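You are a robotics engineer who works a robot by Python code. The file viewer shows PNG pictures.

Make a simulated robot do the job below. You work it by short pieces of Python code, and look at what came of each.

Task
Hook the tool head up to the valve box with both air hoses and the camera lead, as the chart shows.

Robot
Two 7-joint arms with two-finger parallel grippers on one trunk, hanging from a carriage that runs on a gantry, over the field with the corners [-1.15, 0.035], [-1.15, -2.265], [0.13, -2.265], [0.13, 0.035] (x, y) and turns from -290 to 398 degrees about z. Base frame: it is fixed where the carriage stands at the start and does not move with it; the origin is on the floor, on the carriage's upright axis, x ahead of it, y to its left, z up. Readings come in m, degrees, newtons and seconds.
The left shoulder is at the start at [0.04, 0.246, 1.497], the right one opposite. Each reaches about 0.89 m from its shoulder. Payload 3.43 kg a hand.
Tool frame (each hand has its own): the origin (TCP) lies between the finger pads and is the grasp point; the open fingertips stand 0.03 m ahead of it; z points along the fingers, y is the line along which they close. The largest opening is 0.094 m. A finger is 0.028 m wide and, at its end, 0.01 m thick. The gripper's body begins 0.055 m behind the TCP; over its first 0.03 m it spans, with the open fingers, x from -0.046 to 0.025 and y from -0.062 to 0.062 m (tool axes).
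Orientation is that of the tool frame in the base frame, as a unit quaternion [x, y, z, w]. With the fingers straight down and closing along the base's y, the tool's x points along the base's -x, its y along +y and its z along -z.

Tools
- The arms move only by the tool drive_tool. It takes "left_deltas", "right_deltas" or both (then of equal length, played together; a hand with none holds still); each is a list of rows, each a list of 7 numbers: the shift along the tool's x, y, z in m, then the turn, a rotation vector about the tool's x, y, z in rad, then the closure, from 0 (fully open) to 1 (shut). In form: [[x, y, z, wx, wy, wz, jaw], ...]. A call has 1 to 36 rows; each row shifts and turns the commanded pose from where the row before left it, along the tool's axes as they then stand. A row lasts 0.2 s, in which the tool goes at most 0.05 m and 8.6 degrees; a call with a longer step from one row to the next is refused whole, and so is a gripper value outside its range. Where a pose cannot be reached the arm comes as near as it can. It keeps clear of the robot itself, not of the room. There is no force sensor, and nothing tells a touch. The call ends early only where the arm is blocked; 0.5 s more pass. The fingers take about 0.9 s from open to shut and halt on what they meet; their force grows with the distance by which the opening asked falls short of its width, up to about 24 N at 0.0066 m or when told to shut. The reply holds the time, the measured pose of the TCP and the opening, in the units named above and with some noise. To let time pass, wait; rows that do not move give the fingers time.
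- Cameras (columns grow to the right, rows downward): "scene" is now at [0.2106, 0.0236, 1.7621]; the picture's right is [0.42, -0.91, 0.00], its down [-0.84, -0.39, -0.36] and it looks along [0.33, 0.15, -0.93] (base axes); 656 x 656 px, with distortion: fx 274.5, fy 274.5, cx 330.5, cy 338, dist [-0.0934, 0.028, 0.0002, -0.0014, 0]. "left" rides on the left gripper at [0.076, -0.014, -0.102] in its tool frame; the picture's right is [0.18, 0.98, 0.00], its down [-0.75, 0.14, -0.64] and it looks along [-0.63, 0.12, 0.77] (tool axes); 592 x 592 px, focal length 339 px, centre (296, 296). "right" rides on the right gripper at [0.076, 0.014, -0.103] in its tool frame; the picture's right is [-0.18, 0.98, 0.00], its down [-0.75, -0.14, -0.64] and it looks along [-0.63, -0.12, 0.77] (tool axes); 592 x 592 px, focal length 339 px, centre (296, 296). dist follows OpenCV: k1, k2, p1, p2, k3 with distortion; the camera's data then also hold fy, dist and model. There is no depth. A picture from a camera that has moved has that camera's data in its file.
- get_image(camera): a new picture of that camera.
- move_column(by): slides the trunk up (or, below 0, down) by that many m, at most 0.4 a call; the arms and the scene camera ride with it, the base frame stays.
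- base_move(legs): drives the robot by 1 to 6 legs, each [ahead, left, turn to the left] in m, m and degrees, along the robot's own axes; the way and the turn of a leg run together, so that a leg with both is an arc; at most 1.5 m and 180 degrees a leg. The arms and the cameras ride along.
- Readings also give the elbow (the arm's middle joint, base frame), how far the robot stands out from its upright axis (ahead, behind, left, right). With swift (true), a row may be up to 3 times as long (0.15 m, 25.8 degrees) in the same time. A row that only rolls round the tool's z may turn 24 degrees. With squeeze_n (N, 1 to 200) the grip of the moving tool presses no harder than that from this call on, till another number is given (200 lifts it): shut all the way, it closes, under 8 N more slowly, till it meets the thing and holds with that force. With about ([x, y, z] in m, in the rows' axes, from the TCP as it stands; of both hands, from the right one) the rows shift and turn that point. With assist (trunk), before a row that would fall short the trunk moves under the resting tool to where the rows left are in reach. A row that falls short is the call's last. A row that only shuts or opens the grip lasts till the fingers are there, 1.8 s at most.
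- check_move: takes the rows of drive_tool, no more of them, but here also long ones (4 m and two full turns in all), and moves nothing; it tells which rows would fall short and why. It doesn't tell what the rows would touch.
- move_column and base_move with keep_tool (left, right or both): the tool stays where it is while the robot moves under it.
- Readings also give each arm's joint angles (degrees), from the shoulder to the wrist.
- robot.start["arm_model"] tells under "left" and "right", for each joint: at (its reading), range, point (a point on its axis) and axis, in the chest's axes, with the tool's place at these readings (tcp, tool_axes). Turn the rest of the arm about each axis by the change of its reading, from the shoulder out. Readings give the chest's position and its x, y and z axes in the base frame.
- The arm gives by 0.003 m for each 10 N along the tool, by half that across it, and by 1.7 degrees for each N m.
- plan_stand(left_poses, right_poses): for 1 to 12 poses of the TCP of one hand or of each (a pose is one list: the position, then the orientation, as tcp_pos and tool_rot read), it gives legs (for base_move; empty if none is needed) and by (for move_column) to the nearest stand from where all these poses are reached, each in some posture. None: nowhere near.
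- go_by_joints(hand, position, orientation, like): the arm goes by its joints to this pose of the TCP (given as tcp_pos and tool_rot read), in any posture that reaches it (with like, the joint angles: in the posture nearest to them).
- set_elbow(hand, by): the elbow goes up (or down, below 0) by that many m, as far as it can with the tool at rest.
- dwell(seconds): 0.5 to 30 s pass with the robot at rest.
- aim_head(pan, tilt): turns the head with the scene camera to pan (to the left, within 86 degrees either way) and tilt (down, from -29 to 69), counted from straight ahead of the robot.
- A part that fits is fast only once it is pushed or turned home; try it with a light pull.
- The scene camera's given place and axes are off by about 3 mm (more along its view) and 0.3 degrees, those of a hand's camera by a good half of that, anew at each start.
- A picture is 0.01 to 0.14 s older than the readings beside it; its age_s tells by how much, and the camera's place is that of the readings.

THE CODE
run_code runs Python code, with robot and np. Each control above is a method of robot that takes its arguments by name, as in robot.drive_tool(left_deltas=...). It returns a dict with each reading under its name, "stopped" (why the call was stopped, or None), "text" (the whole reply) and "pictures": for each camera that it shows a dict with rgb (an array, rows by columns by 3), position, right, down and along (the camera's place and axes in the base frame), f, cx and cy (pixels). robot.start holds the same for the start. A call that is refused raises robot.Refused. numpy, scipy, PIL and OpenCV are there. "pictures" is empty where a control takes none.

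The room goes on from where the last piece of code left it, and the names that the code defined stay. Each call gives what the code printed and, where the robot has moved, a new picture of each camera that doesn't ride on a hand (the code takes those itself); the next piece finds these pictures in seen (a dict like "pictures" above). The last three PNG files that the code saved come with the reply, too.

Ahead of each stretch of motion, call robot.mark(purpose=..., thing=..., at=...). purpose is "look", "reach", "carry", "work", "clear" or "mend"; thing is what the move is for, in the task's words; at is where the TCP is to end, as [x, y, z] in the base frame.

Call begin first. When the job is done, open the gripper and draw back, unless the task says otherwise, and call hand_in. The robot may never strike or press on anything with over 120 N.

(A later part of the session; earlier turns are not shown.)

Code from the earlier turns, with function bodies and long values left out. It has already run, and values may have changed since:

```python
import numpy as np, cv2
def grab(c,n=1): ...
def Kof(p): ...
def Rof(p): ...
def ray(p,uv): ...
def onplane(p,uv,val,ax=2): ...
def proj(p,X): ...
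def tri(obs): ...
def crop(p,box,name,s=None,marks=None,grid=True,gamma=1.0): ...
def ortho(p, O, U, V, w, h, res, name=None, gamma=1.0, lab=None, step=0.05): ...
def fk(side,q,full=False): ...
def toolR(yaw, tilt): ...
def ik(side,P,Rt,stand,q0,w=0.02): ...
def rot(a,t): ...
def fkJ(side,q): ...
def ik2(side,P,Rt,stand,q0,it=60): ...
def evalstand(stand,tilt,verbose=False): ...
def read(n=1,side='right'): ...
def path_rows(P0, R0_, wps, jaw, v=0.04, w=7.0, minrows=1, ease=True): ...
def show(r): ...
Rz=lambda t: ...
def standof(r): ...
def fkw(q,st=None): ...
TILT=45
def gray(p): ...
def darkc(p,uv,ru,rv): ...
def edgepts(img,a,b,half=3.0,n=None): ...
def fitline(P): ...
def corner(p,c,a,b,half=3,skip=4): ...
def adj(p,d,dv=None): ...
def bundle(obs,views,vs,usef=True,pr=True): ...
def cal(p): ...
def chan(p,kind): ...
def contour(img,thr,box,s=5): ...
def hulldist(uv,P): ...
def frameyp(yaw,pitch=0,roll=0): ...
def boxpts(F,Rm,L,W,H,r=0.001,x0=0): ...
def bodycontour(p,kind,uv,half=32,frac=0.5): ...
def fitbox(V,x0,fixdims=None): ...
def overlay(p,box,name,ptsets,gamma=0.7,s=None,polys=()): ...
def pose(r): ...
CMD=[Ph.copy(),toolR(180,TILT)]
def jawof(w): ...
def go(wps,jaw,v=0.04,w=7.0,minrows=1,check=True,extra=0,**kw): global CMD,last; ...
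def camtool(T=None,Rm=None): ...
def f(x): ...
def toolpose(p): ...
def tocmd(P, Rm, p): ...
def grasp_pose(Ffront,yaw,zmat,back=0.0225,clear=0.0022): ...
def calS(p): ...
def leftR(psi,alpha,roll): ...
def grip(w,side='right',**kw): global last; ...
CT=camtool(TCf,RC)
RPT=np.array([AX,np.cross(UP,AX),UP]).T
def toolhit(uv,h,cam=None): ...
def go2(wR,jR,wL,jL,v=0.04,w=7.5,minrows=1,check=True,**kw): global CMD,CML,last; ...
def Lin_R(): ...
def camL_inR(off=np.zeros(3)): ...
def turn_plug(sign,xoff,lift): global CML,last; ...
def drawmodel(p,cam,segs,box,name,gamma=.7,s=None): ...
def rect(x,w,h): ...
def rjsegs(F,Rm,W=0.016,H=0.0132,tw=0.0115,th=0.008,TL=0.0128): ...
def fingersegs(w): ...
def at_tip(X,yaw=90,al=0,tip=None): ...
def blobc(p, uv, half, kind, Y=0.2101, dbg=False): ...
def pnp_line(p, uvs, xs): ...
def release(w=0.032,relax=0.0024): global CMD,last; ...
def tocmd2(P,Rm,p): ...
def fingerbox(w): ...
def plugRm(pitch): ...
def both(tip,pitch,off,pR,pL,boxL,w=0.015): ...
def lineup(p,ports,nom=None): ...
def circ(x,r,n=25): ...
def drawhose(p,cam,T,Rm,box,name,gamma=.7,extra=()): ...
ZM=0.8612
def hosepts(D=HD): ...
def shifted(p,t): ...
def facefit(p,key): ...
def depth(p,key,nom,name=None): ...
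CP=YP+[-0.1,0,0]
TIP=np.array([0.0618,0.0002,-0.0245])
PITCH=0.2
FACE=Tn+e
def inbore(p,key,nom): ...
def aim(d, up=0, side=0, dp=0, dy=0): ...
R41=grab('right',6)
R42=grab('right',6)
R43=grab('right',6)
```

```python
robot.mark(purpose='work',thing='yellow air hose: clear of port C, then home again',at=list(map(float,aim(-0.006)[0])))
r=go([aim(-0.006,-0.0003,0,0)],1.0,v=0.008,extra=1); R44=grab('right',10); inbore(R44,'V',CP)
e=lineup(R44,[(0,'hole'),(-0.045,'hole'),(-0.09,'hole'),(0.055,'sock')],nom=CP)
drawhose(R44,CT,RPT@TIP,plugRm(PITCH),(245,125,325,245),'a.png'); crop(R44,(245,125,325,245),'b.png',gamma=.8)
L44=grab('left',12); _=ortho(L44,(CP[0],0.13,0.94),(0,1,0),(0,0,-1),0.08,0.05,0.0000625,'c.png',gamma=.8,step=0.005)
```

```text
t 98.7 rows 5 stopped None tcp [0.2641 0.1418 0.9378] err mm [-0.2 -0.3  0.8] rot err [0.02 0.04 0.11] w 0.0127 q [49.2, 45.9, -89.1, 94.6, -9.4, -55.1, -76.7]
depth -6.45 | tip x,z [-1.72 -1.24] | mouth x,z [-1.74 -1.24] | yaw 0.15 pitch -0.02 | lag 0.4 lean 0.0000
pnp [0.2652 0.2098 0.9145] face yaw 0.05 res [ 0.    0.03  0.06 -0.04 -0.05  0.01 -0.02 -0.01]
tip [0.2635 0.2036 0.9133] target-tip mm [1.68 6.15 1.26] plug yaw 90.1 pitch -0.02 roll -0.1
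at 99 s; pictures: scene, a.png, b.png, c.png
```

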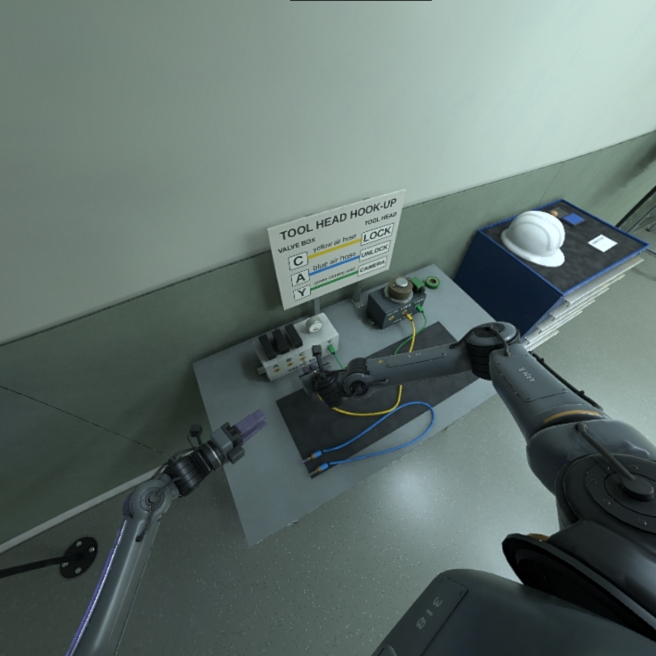

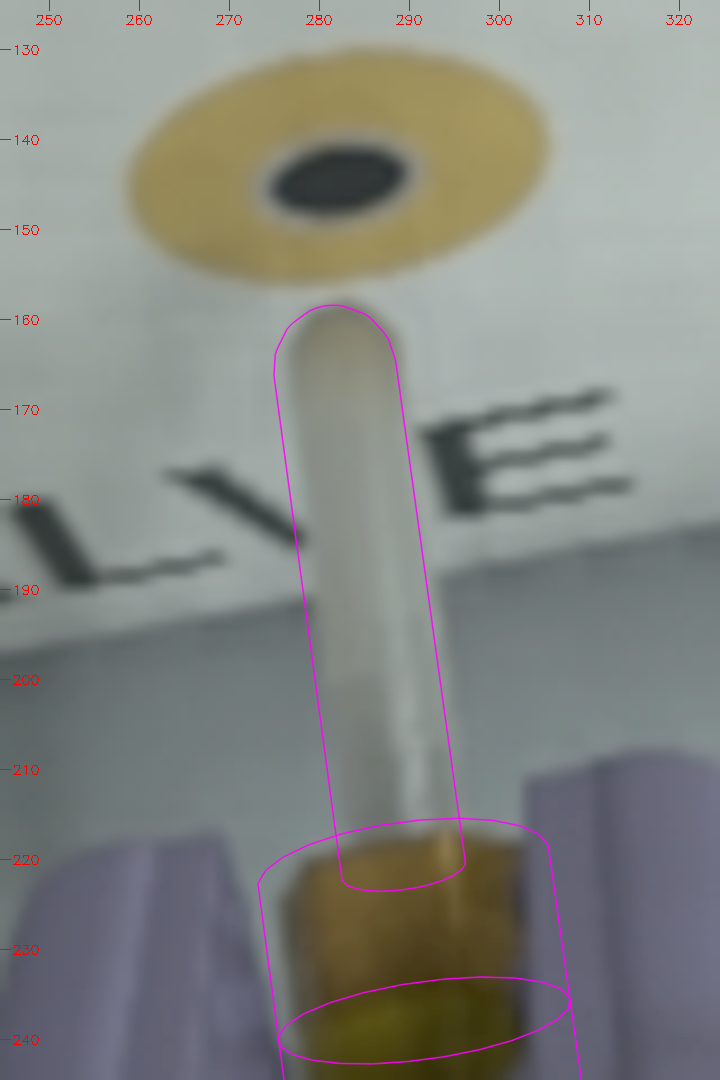

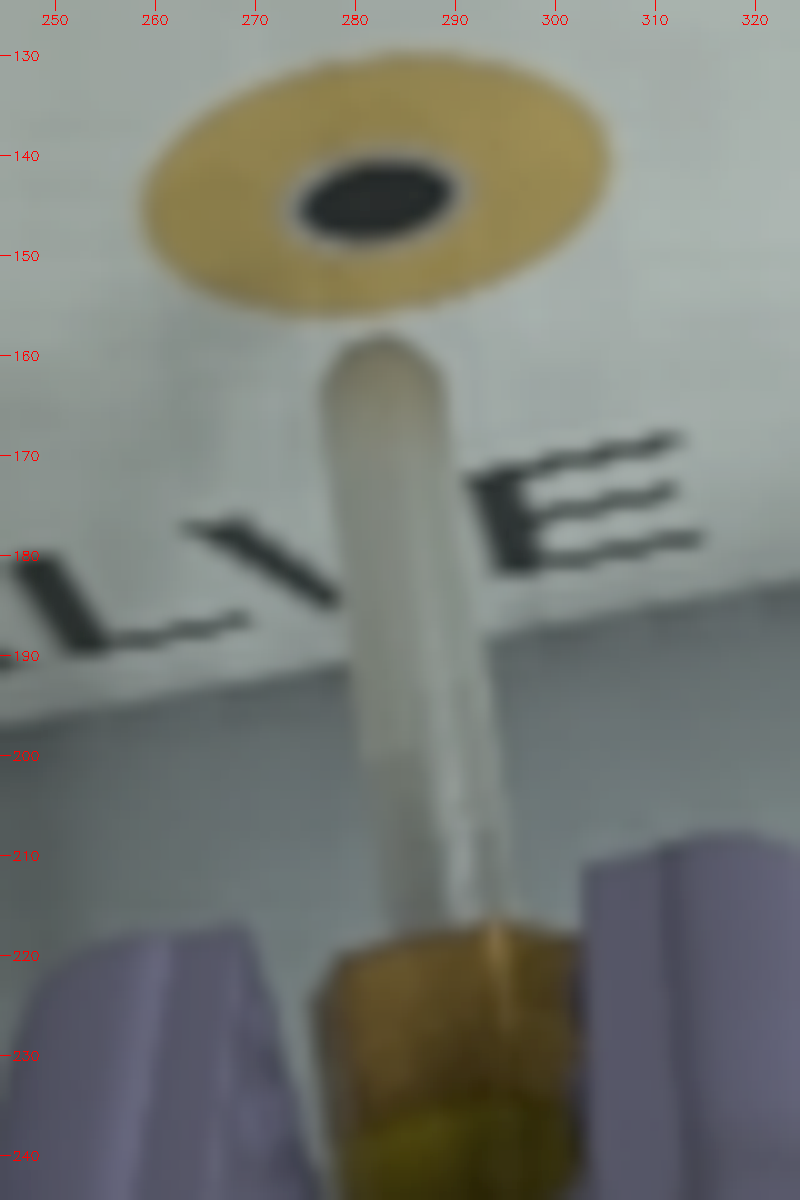

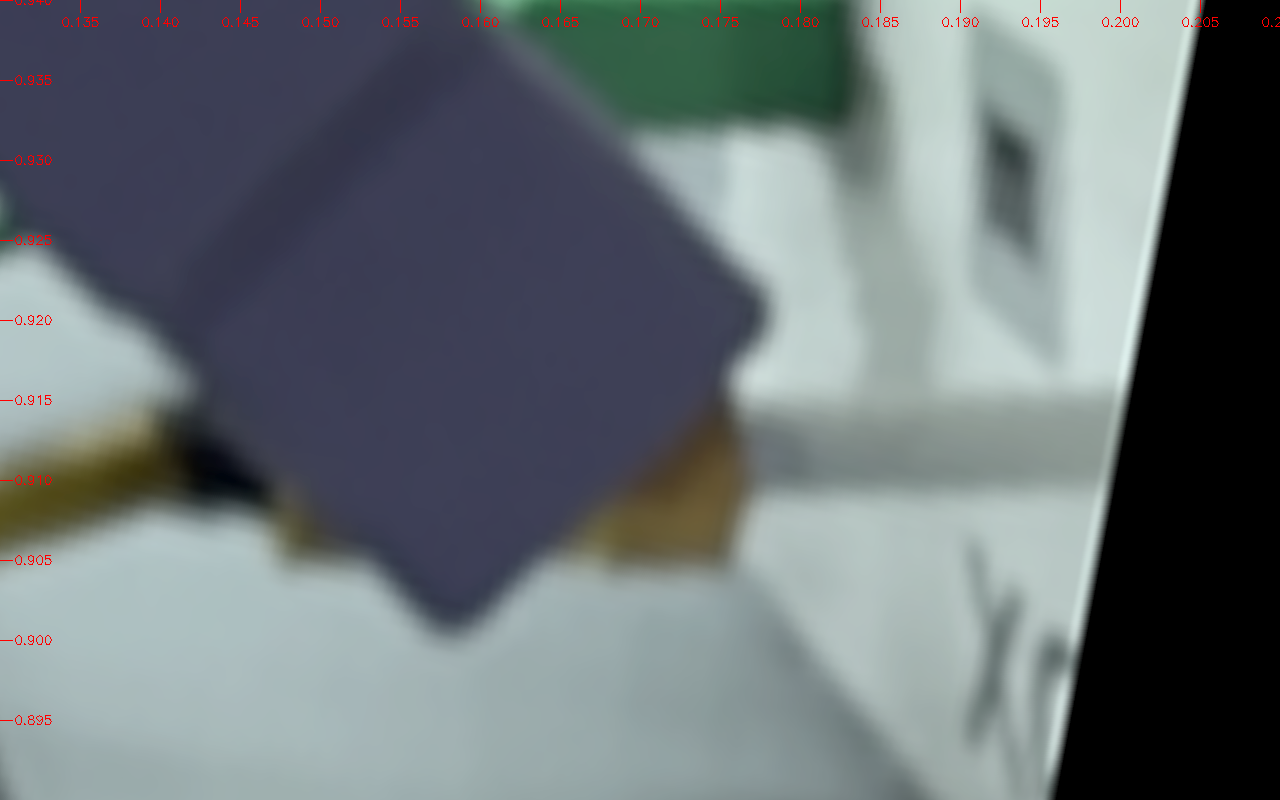

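```python
TIP=np.array([0.0620,-0.0002,-0.0244])
def recentre(p,key,nom):
    global FACE
    d,M,ax=inbore(p,key,nom); Tn=CMD[0]+CMD[1]@RPT@TIP
    FACE=Tn+np.array([-M[0],-d,-M[2]])
recentre(R44,'V',CP)
r=go([aim(-0.001)],1.0,v=0.002,extra=2); R45=grab('right',8); inbore(R45,'V',CP); drawhose(R45,CT,RPT@TIP,plugRm(PITCH),(245,125,325,245),'a.png')
```

```text
depth -6.25 | tip x,z [-1.32 -1.14] | mouth x,z [-1.34 -1.14] | yaw 0.15 pitch -0.02 | lag 0.4 lean 0.0000
t 100.2 rows 7 stopped None tcp [0.265  0.1474 0.9391] err mm [-0.7  0.   1. ] rot err [0.02 0.04 0.11] w 0.0127 q [49.4, 45.8, -88.7, 94.0, -9.9, -54.6, -76.7]
depth -1.70 | tip x,z [ 0.38 -0.34] | mouth x,z [ 0.38 -0.34] | yaw 0.03 pitch 0.01 | lag 0.7 lean 0.0000
at 100 s; pictures: scene, a.png
```

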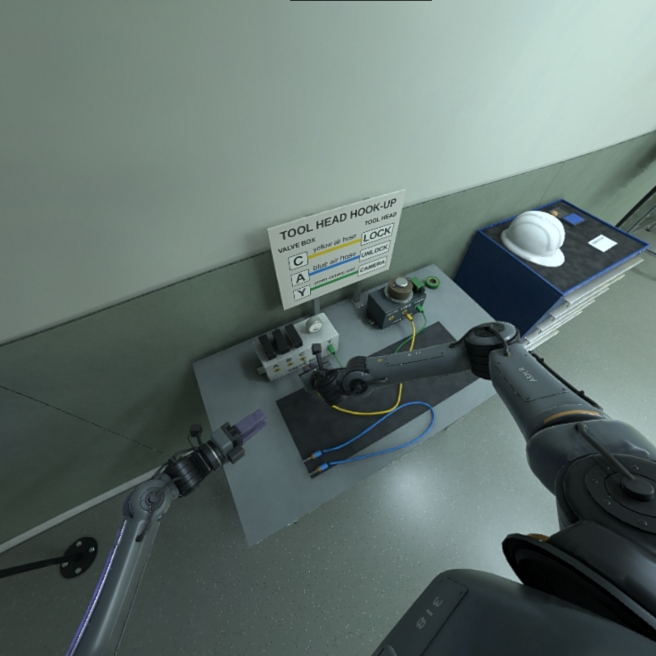

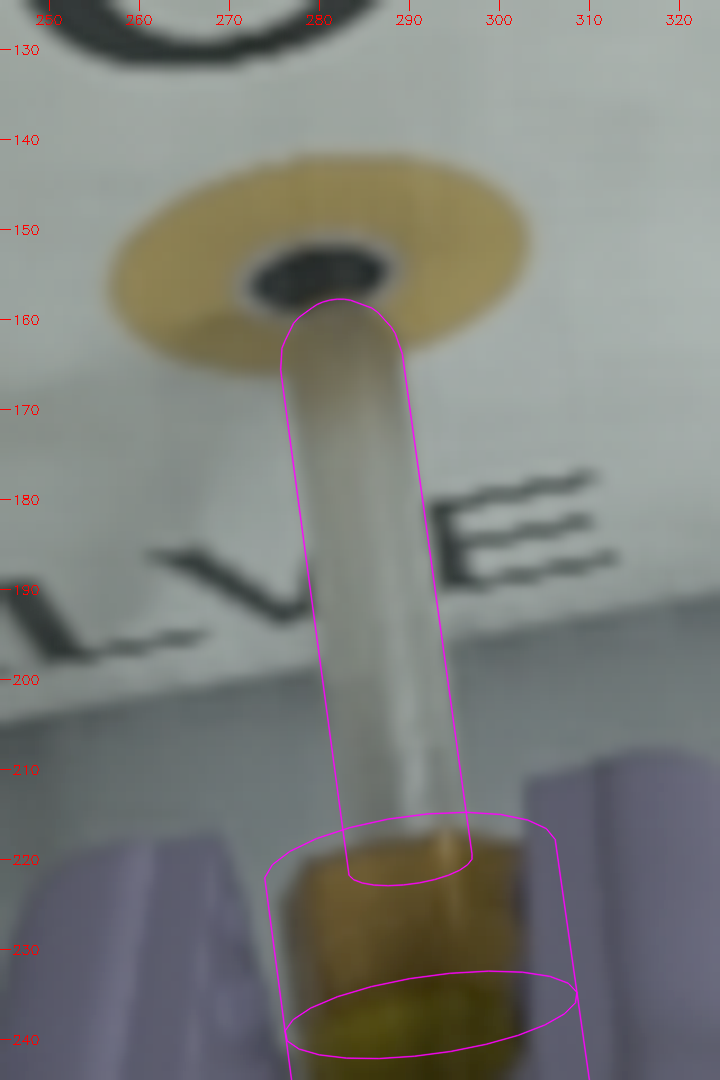

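```python
recentre(R45,'V',CP)
r=go([aim(0.002),aim(0.0235,0.0003,0,0.3)],1.0,v=0.006,extra=1); p=grab('right',4); d,M,ax=inbore(p,'V',CP); drawhose(p,CT,RPT@TIP,plugRm(PITCH),(225,130,365,305),'a.png')
```

```text
depth -1.70 | tip x,z [ 0.38 -0.34] | mouth x,z [ 0.38 -0.34] | yaw 0.03 pitch 0.01 | lag 0.7 lean 0.0000
t 101.7 rows 7 stopped None tcp [0.264  0.1677 0.9396] err mm [-1.3 -4.7  1.1] rot err [-0.56 -0.03  0.07] w 0.0127 q [50.1, 44.0, -86.7, 89.8, -13.0, -52.0, -76.3]
depth 19.01 | tip x,z [-0.28 -0.39] | mouth x,z [-0.19 -0.25] | yaw 0.28 pitch -0.41 | lag 4.5 lean 0.0011
at 102 s; pictures: scene, a.png
```

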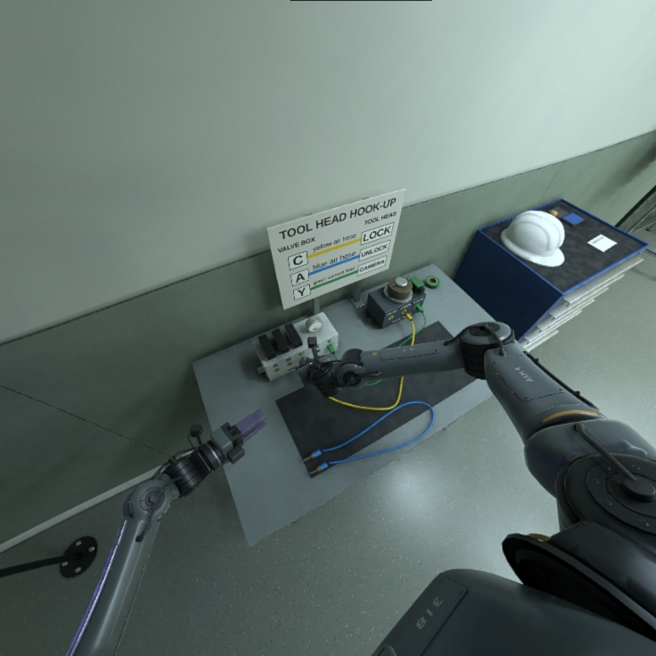

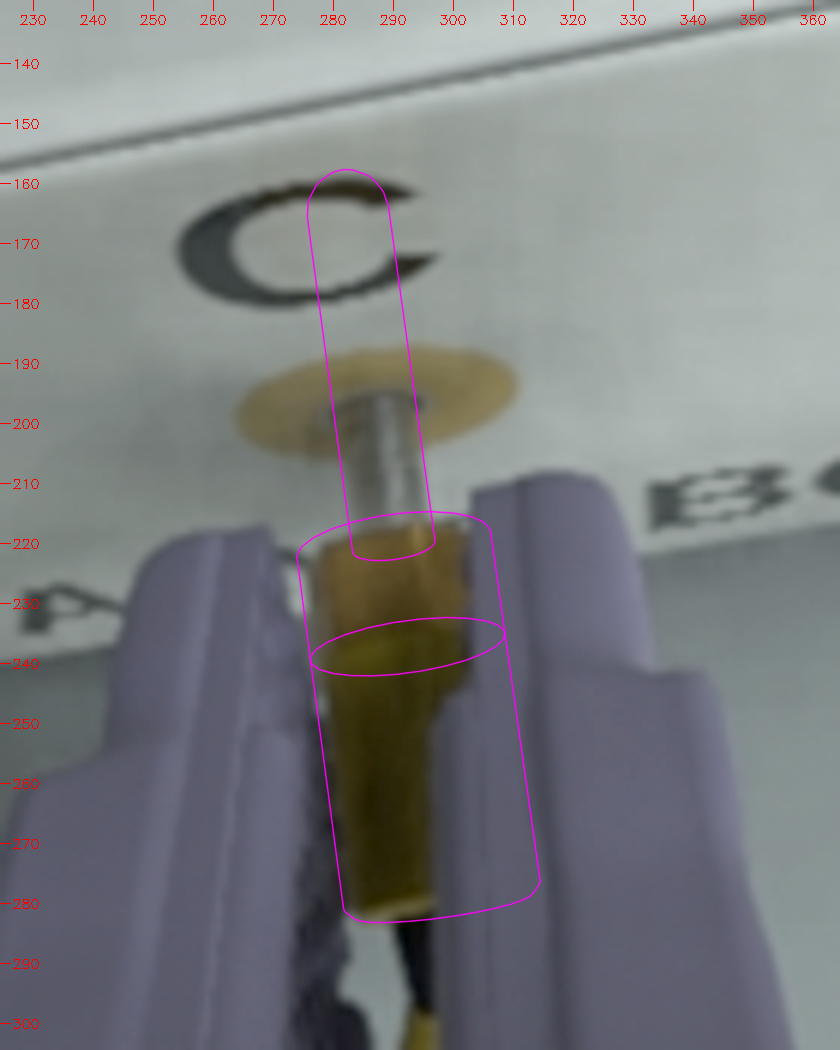

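```python
r=go([aim(0.028,0.0008,0.0003,1.0,-0.25)],1.0,v=0.002,extra=1); p=grab('right',4); d,M,ax=inbore(p,'V',CP); drawhose(p,CT,RPT@TIP,plugRm(PITCH),(225,130,365,305),'a.png')
```

```text
t 102.8 rows 5 stopped None tcp [0.2648 0.1686 0.9376] err mm [-0.6 -8.  -1. ] rot err [-0.9  -0.09  0.47] w 0.0127 q [50.3, 43.7, -87.2, 89.5, -11.9, -52.2, -76.8]
depth 20.00 | tip x,z [-0.29 -0.33] | mouth x,z [-0.25 -0.37] | yaw 0.12 pitch 0.11 | lag 8.0 lean 0.0020
at 103 s; pictures: scene, a.png
```

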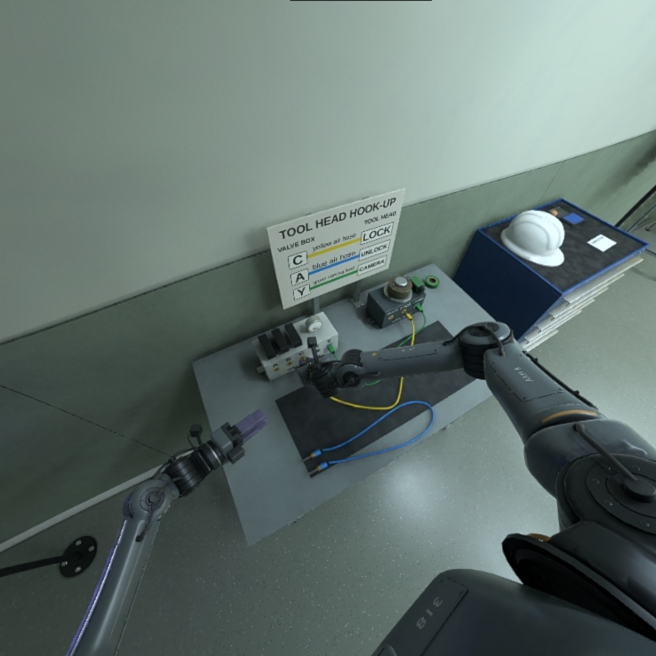

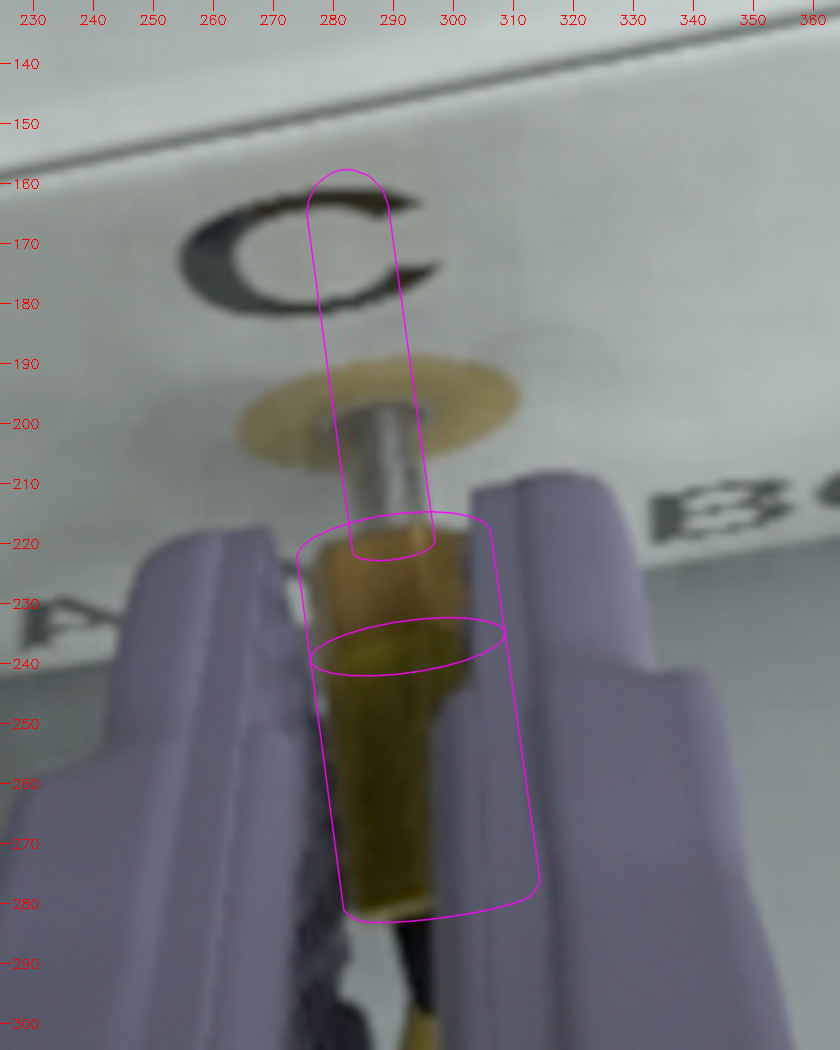

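```python
r=go([aim(0.0145)],1.0,v=0.005,extra=1); p=grab('right',4); d,M,ax=inbore(p,'V',CP); drawhose(p,CT,RPT@TIP,plugRm(PITCH),(225,130,365,305),'a.png')
```

```text
t 104.2 rows 6 stopped None tcp [0.2642 0.1647 0.938 ] err mm [-1.1  1.1 -0.5] rot err [ 0.17 -0.02  0.26] w 0.0127 q [50.0, 44.3, -87.5, 90.6, -11.3, -52.7, -76.9]
depth 17.10 | tip x,z [-0.18  0.36] | mouth x,z [-0.15  0.3 ] | yaw 0.08 pitch 0.22 | lag -2.6 lean -0.0002
at 104 s; pictures: scene, a.png
```

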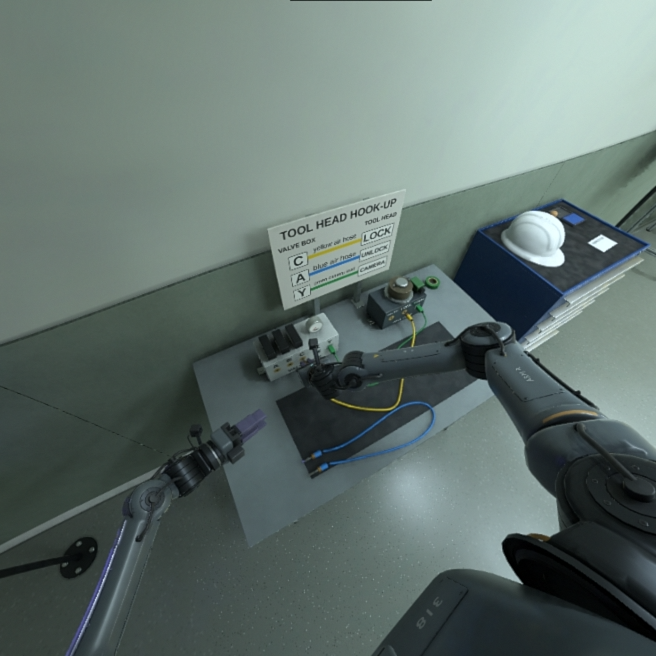

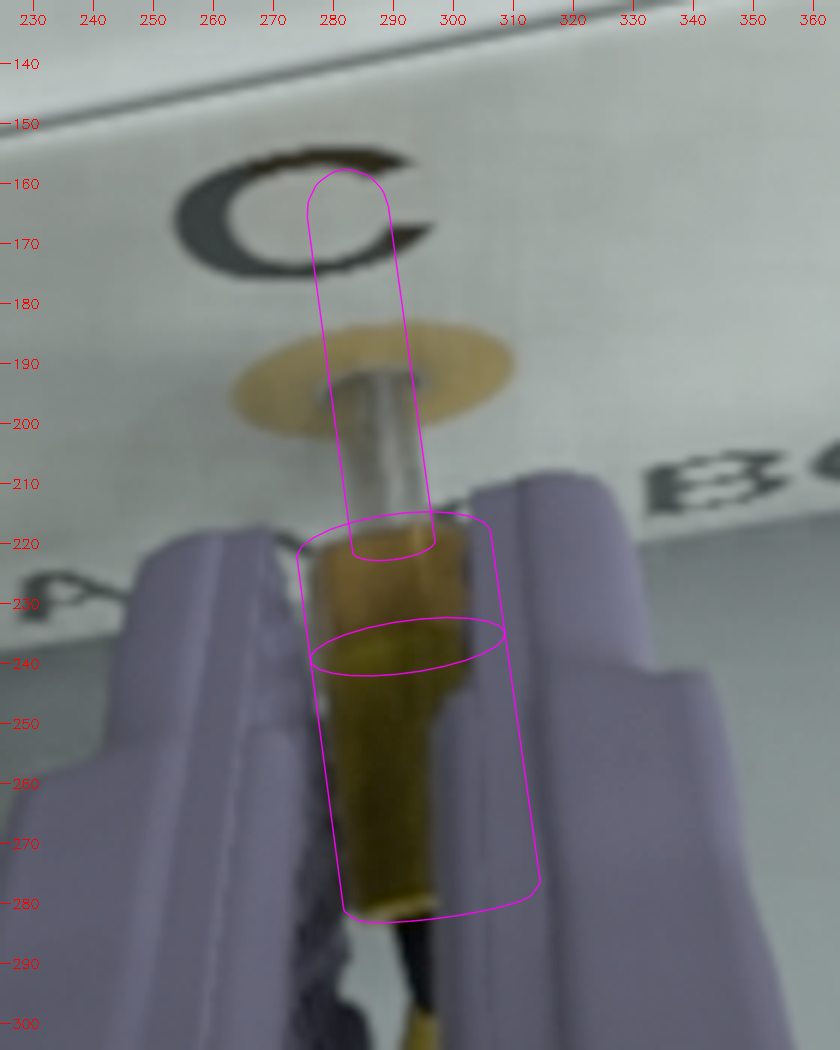

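```python
def aimlag(dep,lag):
    # stem at depth dep, hand aimed lag beyond it, with the arm's sag made up for
    L=lag*1000; Rt=toolR(90-0.035*L,TILT-PITCH+0.115*L); ax=Rt@plugRm(PITCH)[:,0]
    T=FACE+[0.00005*L,lag,0.00011*L]+ax*dep
    return T-Rt@RPT@TIP,Rt
def slip(p,p0):
    # shift of the sleeve's outline between the fingers, in px along the picture
    a=gray(p0)[205:300,280:297].mean(1); b=gray(p)[205:300,280:297].mean(1)
    a=chan(p0,'brass')[205:300,282:296].mean(1); b=chan(p,'brass')[205:300,282:296].mean(1)
    ts=np.arange(-3,12,0.1); x=np.arange(len(a)); a=np.gradient(a); b=np.gradient(b)
    return ts[np.argmax([np.sum(a*np.interp(x+t,x,b)) for t in ts])]*0.45
for lag in (0.013,0.017,0.021):
    r=go([aimlag(0.020,lag)],1.0,v=0.005,extra=1); p=grab('right',4); d,M,ax=inbore(p,'V',CP); sl=slip(p,R45); print('slip mm',round(sl,2))
    if d>0.0215 or sl>1.5: break
drawhose(p,CT,RPT@TIP,plugRm(PITCH),(225,130,365,305),'a.png')
```

```text
t 105.8 rows 7 stopped None tcp [0.2645 0.1734 0.9386] err mm [-1.1 -8.  -0.2] rot err [-0.96  0.02  0.2 ] w 0.0127 q [50.4, 43.4, -87.2, 88.6, -11.3, -51.8, -77.1]
depth 25.42 | tip x,z [-0.1   0.13] | mouth x,z [-0.17 -0.1 ] | yaw -0.14 pitch 0.52 | lag 7.6 lean 0.0018
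slip mm 0.0
at 106 s; pictures: scene, a.png
```

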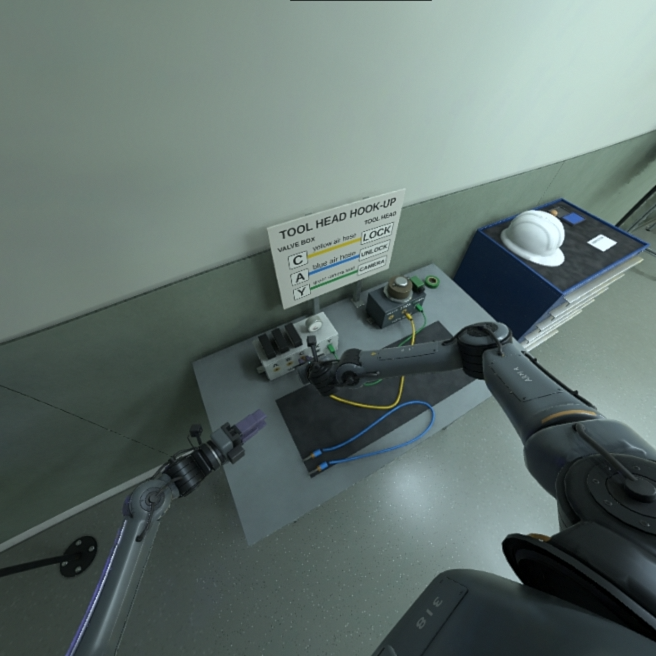

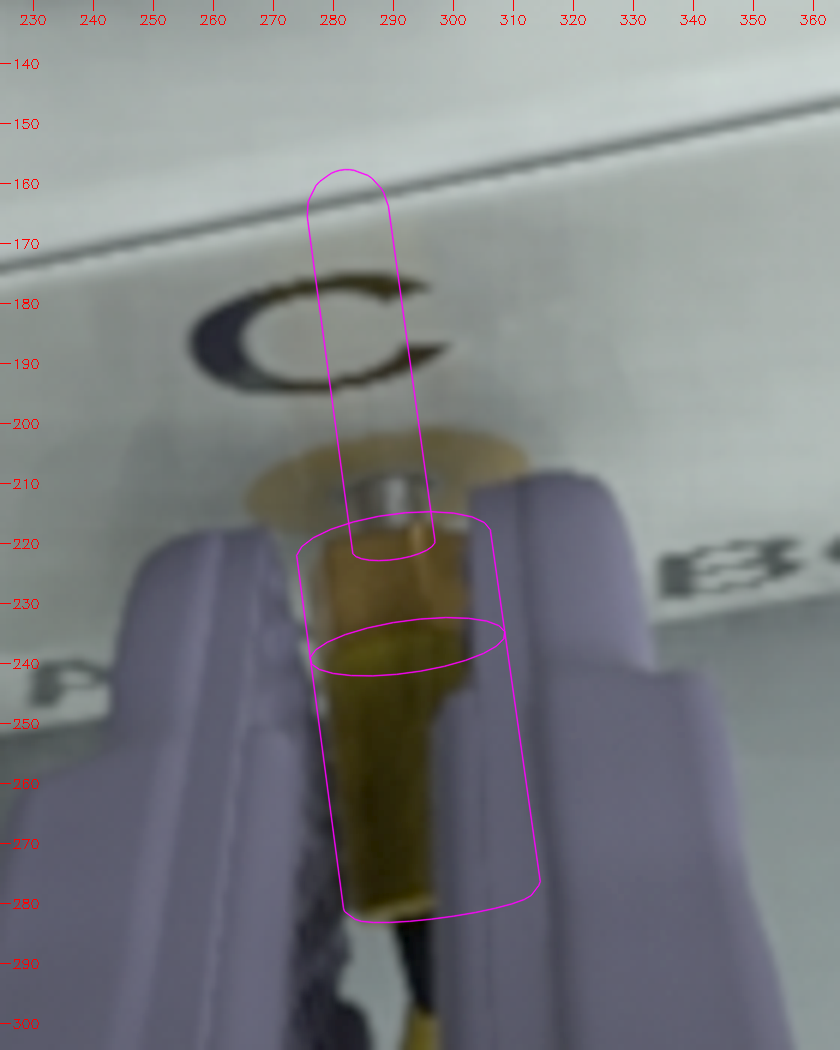

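```python
def aimlag(dep,lag,comp=None):
    L=(lag if comp is None else comp)*1000; Rt=toolR(90-0.03*L,TILT-PITCH+0.115*L); ax=Rt@plugRm(PITCH)[:,0]
    Tm=FACE+[0.00005*L,lag,0.00011*L]
    return Tm+ax*dep-Rt@RPT@TIP,Rt
r=go([aimlag(0.030,0.0105,0.010)],1.0,v=0.004,extra=1); p=grab('right',4); d,M,ax=inbore(p,'V',CP); print('slip mm',round(slip(p,R45),2))
drawhose(p,CT,RPT@TIP,plugRm(PITCH),(225,130,365,305),'a.png'); crop(p,(255,180,325,250),'b.png',gamma=.6)
```

```text
t 106.6 rows 3 stopped None tcp [0.2639 0.1787 0.9381] err mm [ -1.7 -10.4  -0.8] rot err [-0.62  0.11  0.26] w 0.0127 q [50.6, 42.9, -86.8, 87.5, -11.9, -51.1, -77.1]
depth 30.36 | tip x,z [-0.13  0.31] | mouth x,z [-0.23  0.05] | yaw -0.18 pitch 0.49 | lag 10.1 lean 0.0024
slip mm 0.0
at 107 s; pictures: scene, a.png, b.png
```

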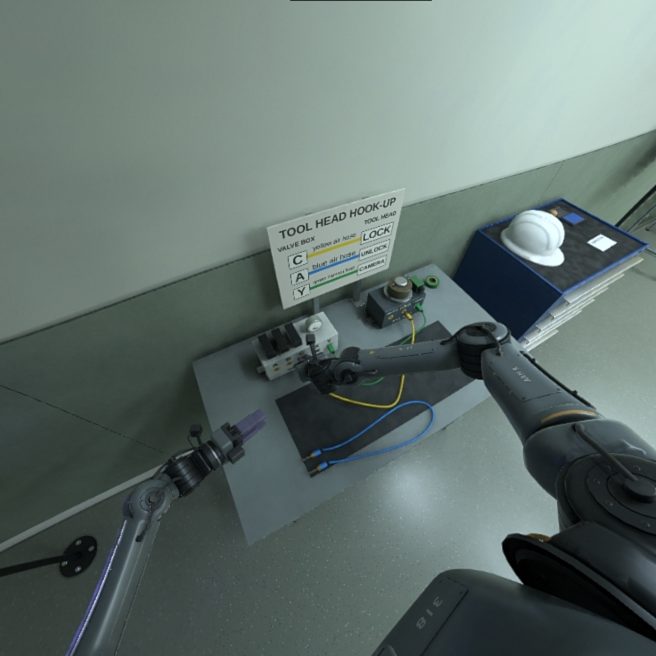

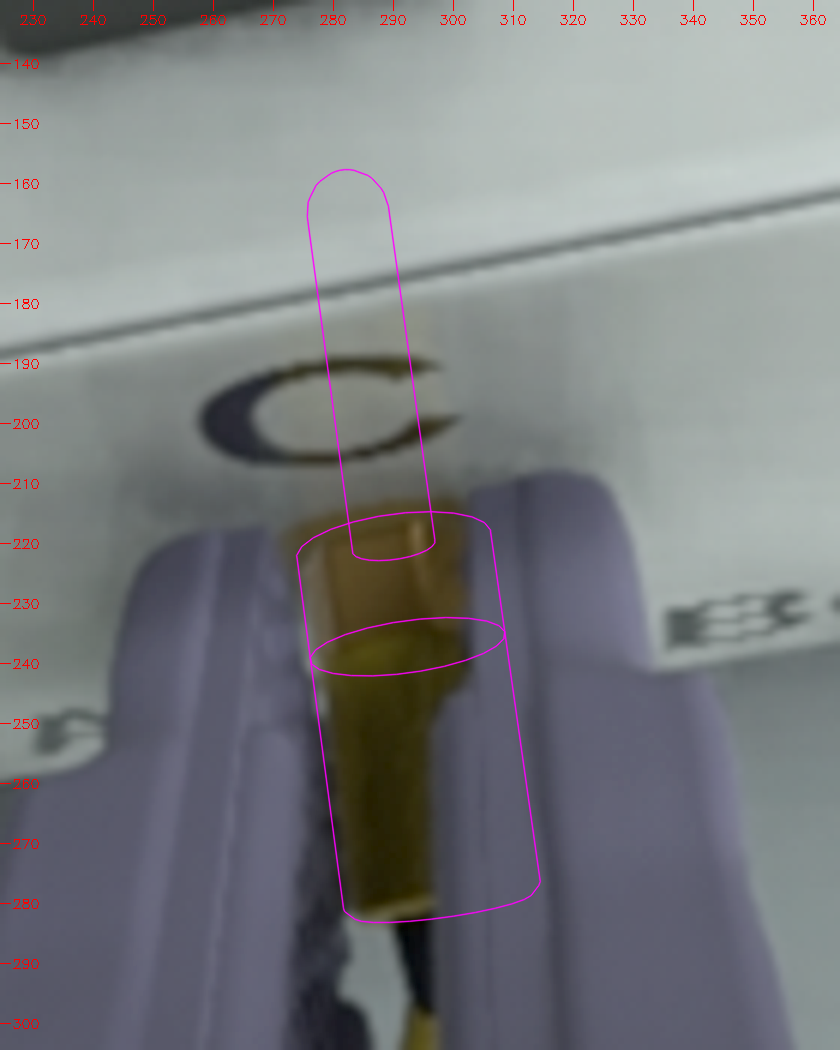

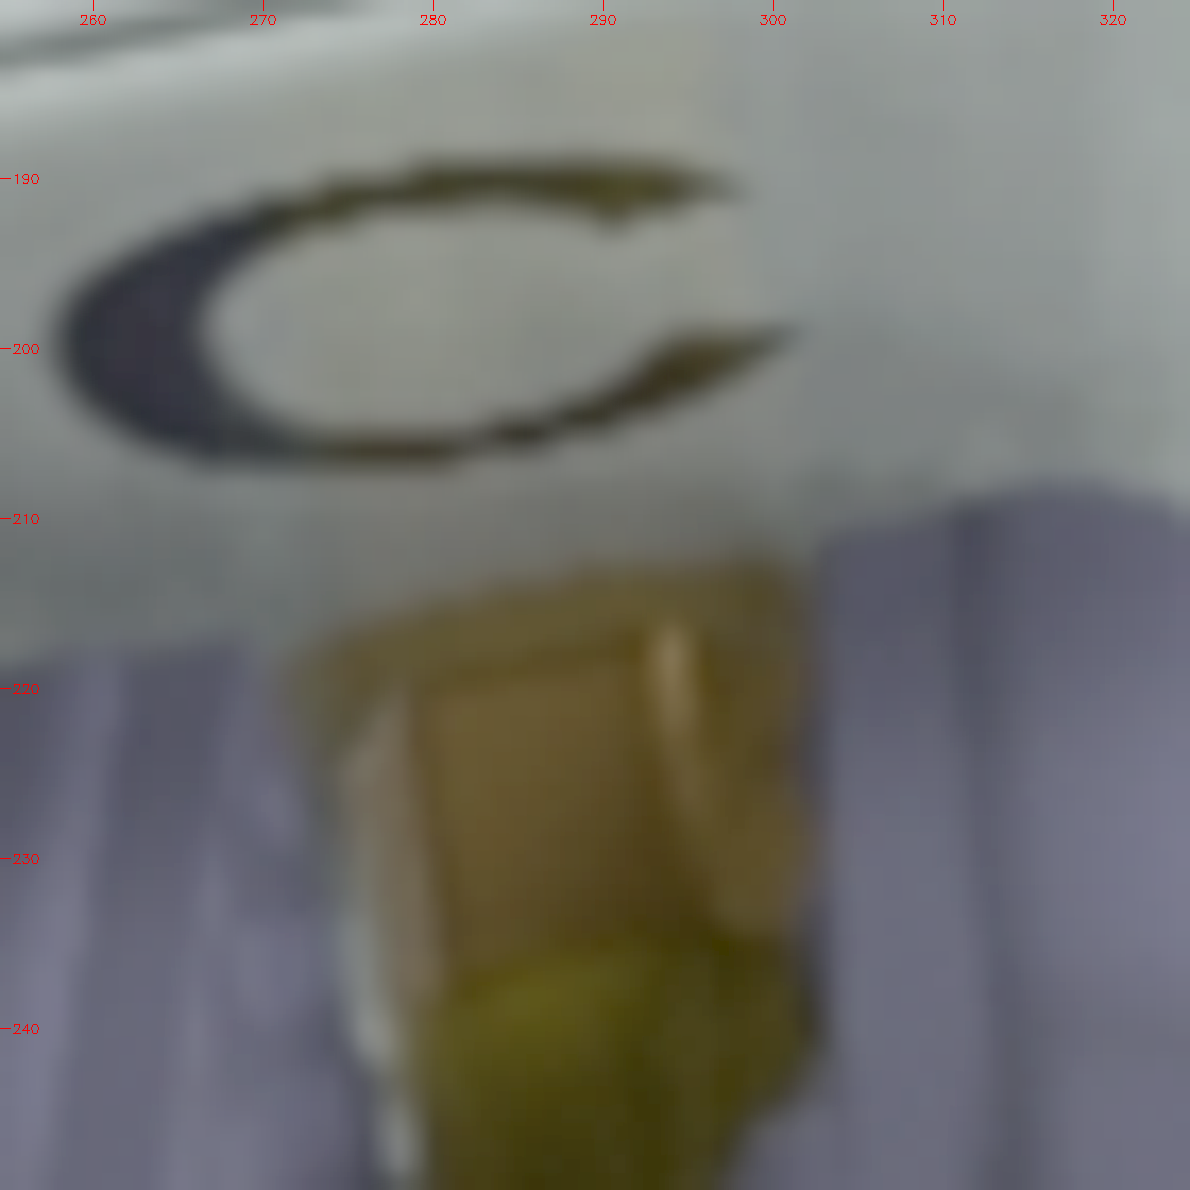

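```python
r=go([aimlag(0.0302,-0.0055,-0.003)],1.0,v=0.006,extra=1); p=grab('right',4); d,M,ax=inbore(p,'V',CP); print('slip mm',round(slip(p,R45),2))
crop(p,(255,180,325,250),'b.png',gamma=.6)
```

```text
t 107.9 rows 6 stopped None tcp [0.2641 0.1787 0.9386] err mm [-1.1  4.8  0.3] rot err [0.26 0.3  0.03] w 0.0127 q [50.2, 43.3, -86.3, 88.2, -12.8, -51.0, -76.7]
depth 30.17 | tip x,z [-0.14  0.16] | mouth x,z [-0.13  0.19] | yaw 0.03 pitch -0.06 | lag -5.5 lean -0.0009
slip mm 0.0
at 108 s; pictures: scene, b.png
```

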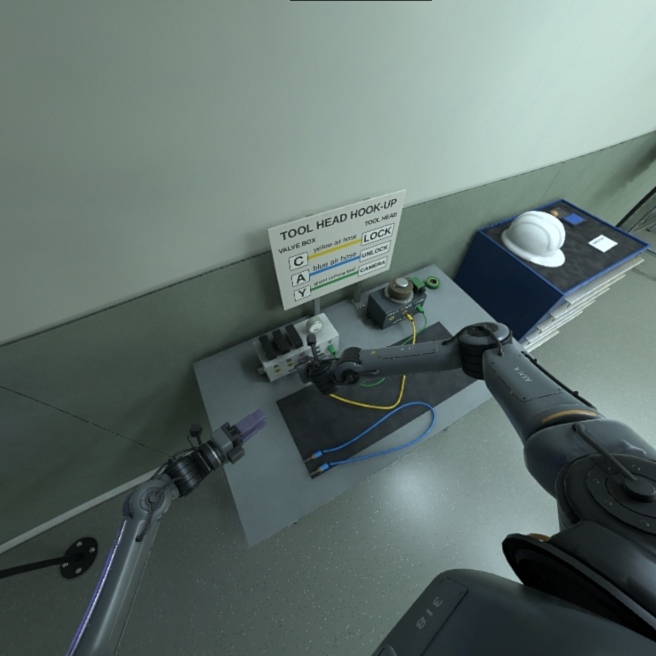

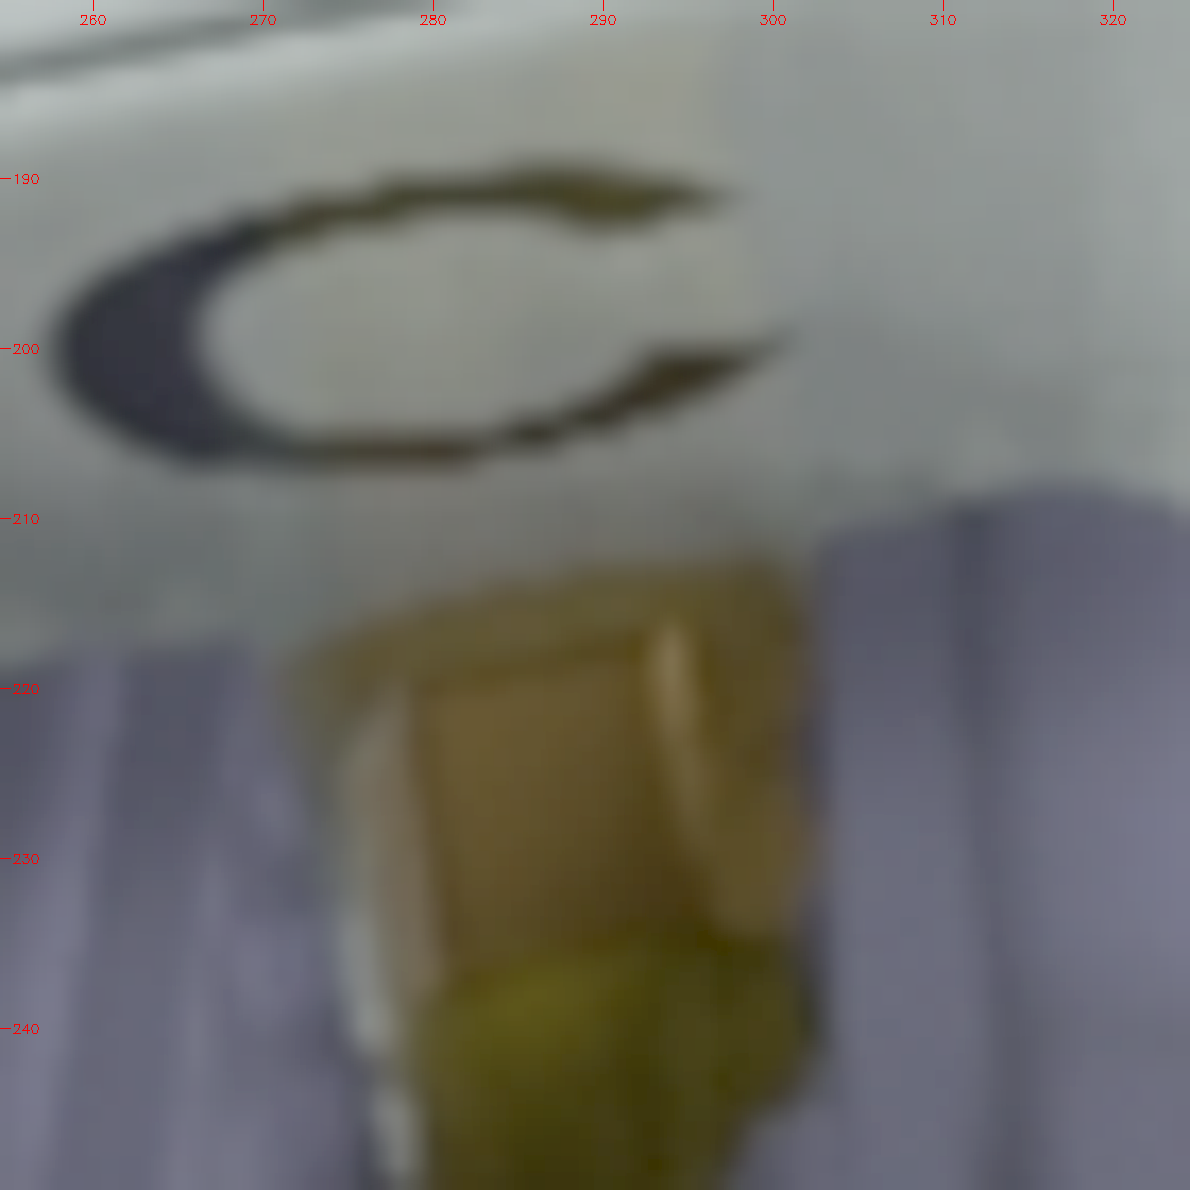

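```python
robot.mark(purpose='clear',thing='yellow hose end in port C',at=list(map(float,CMD[0]+[0,-0.035,0.04])))
release(0.028,0.0035)
Rr=grab('right',6); crop(Rr,(220,160,370,310),'a.png',gamma=.7); RC_home=Rr
Pg,Rg=grasp_pose((0.157,-0.0688),180,ZM,back=0.0228,clear=0.001)
robot.mark(purpose='reach',thing='blue air hose, end for the tool head',at=list(map(float,Pg)))
r=go([(CMD[0]+[0,-0.03,0.04],CMD[1]),(np.array([0.235,0.02,0.98]),toolR(145,TILT)),(Pg+[0.006,0,0.032],Rg)],jawof(0.028),w=8)
if r:
    R46=grab('right',8); print(toolpose(R46)[0]-CMD[0])
    _=ortho(cal(R46),(0.115,-0.045,0.8692),(1,0,0),(0,-1,0),0.1,0.08,0.0001,'b.png',gamma=.6,step=0.005)
```

```text
released 0.0277 None
t 111.8 rows 14 stopped None tcp [ 0.1974 -0.0698  0.9241] err mm [ 0.3 -1.  -1.2] rot err [ 0.06  0.18 -0.15] w 0.0277 q [55.3, 56.9, -105.5, 106.5, -16.2, 2.3, -137.4]
[-0.0009 -0.0014  0.0013]
at 112 s; pictures: scene, a.png, b.png
```

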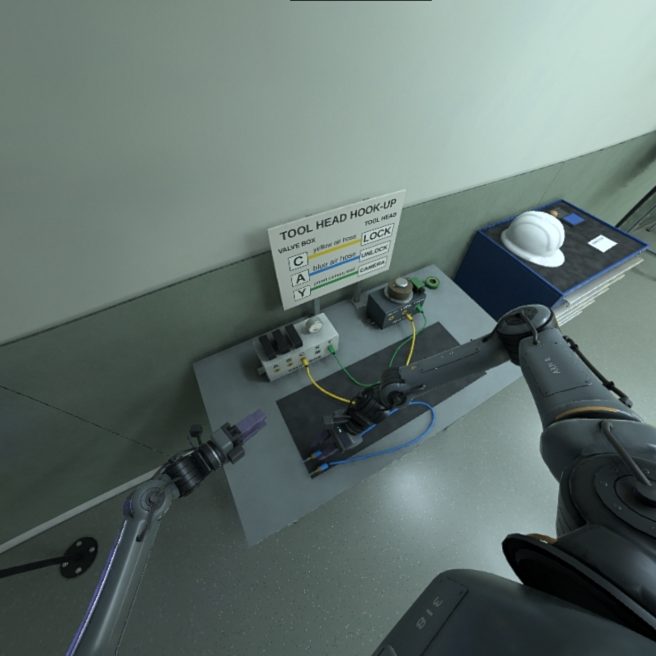

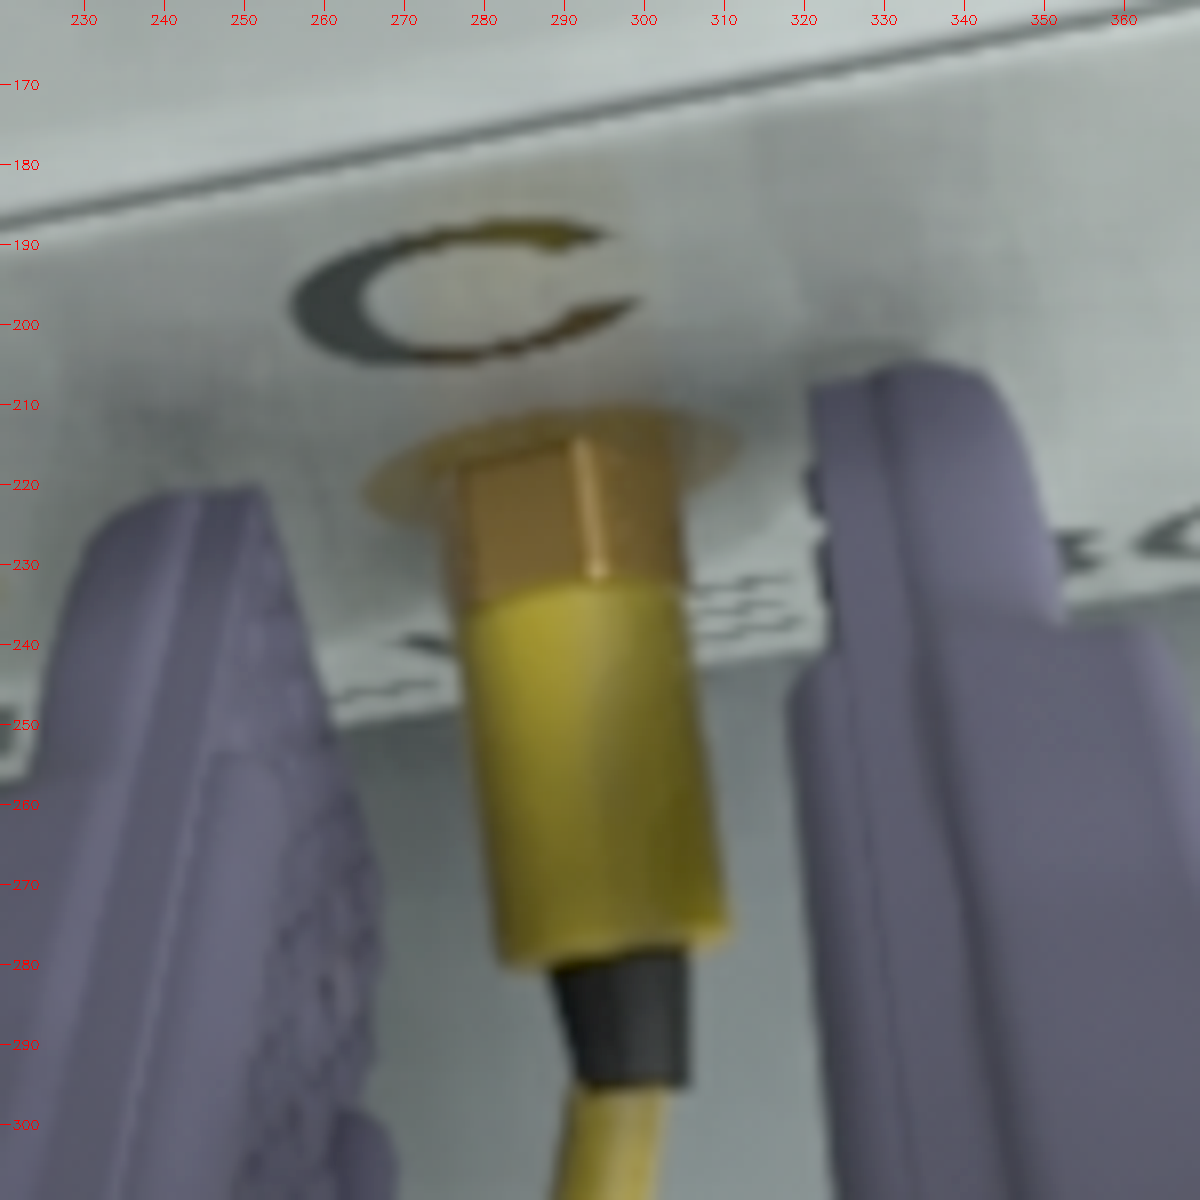

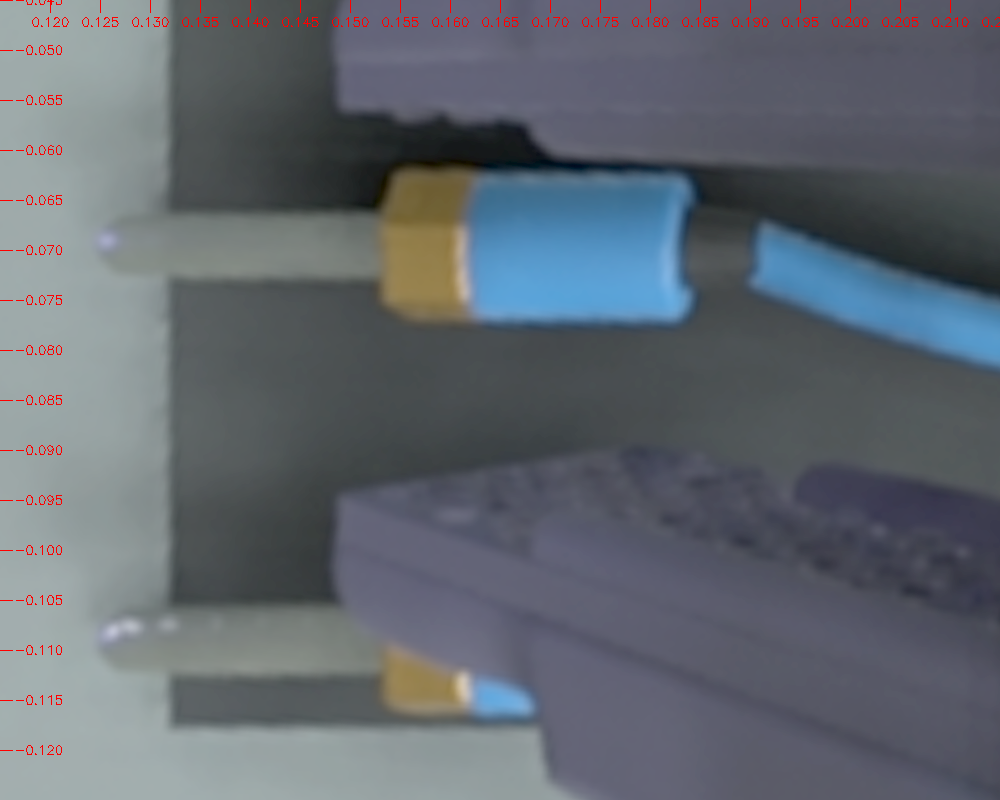

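```python
Pg,Rg=grasp_pose((0.1548,-0.0697),179.6,ZM,back=0.0228,clear=0.0010)
r=go([tocmd2(Pg,Rg,R46)],jawof(0.028),v=0.016,minrows=3)
R47=grab('right',4); print(toolpose(R47)[0]-Pg)
TIP=np.array([0.0641,0,-0.0243]); PITCH=0
drawhose(R47,CT,RPT@TIP,plugRm(0),(205,135,365,305),'a.png')
```

```text
t 112.9 rows 4 stopped None tcp [ 0.1898 -0.0689  0.8935] err mm [-0.1 -0.3  0.6] rot err [-0.05 -0.05  0.17] w 0.0277 q [52.6, 52.7, -105.8, 100.7, -14.4, 3.2, -138.4]
[0.0007 0.003  0.0023]
at 113 s; pictures: scene, a.png
```

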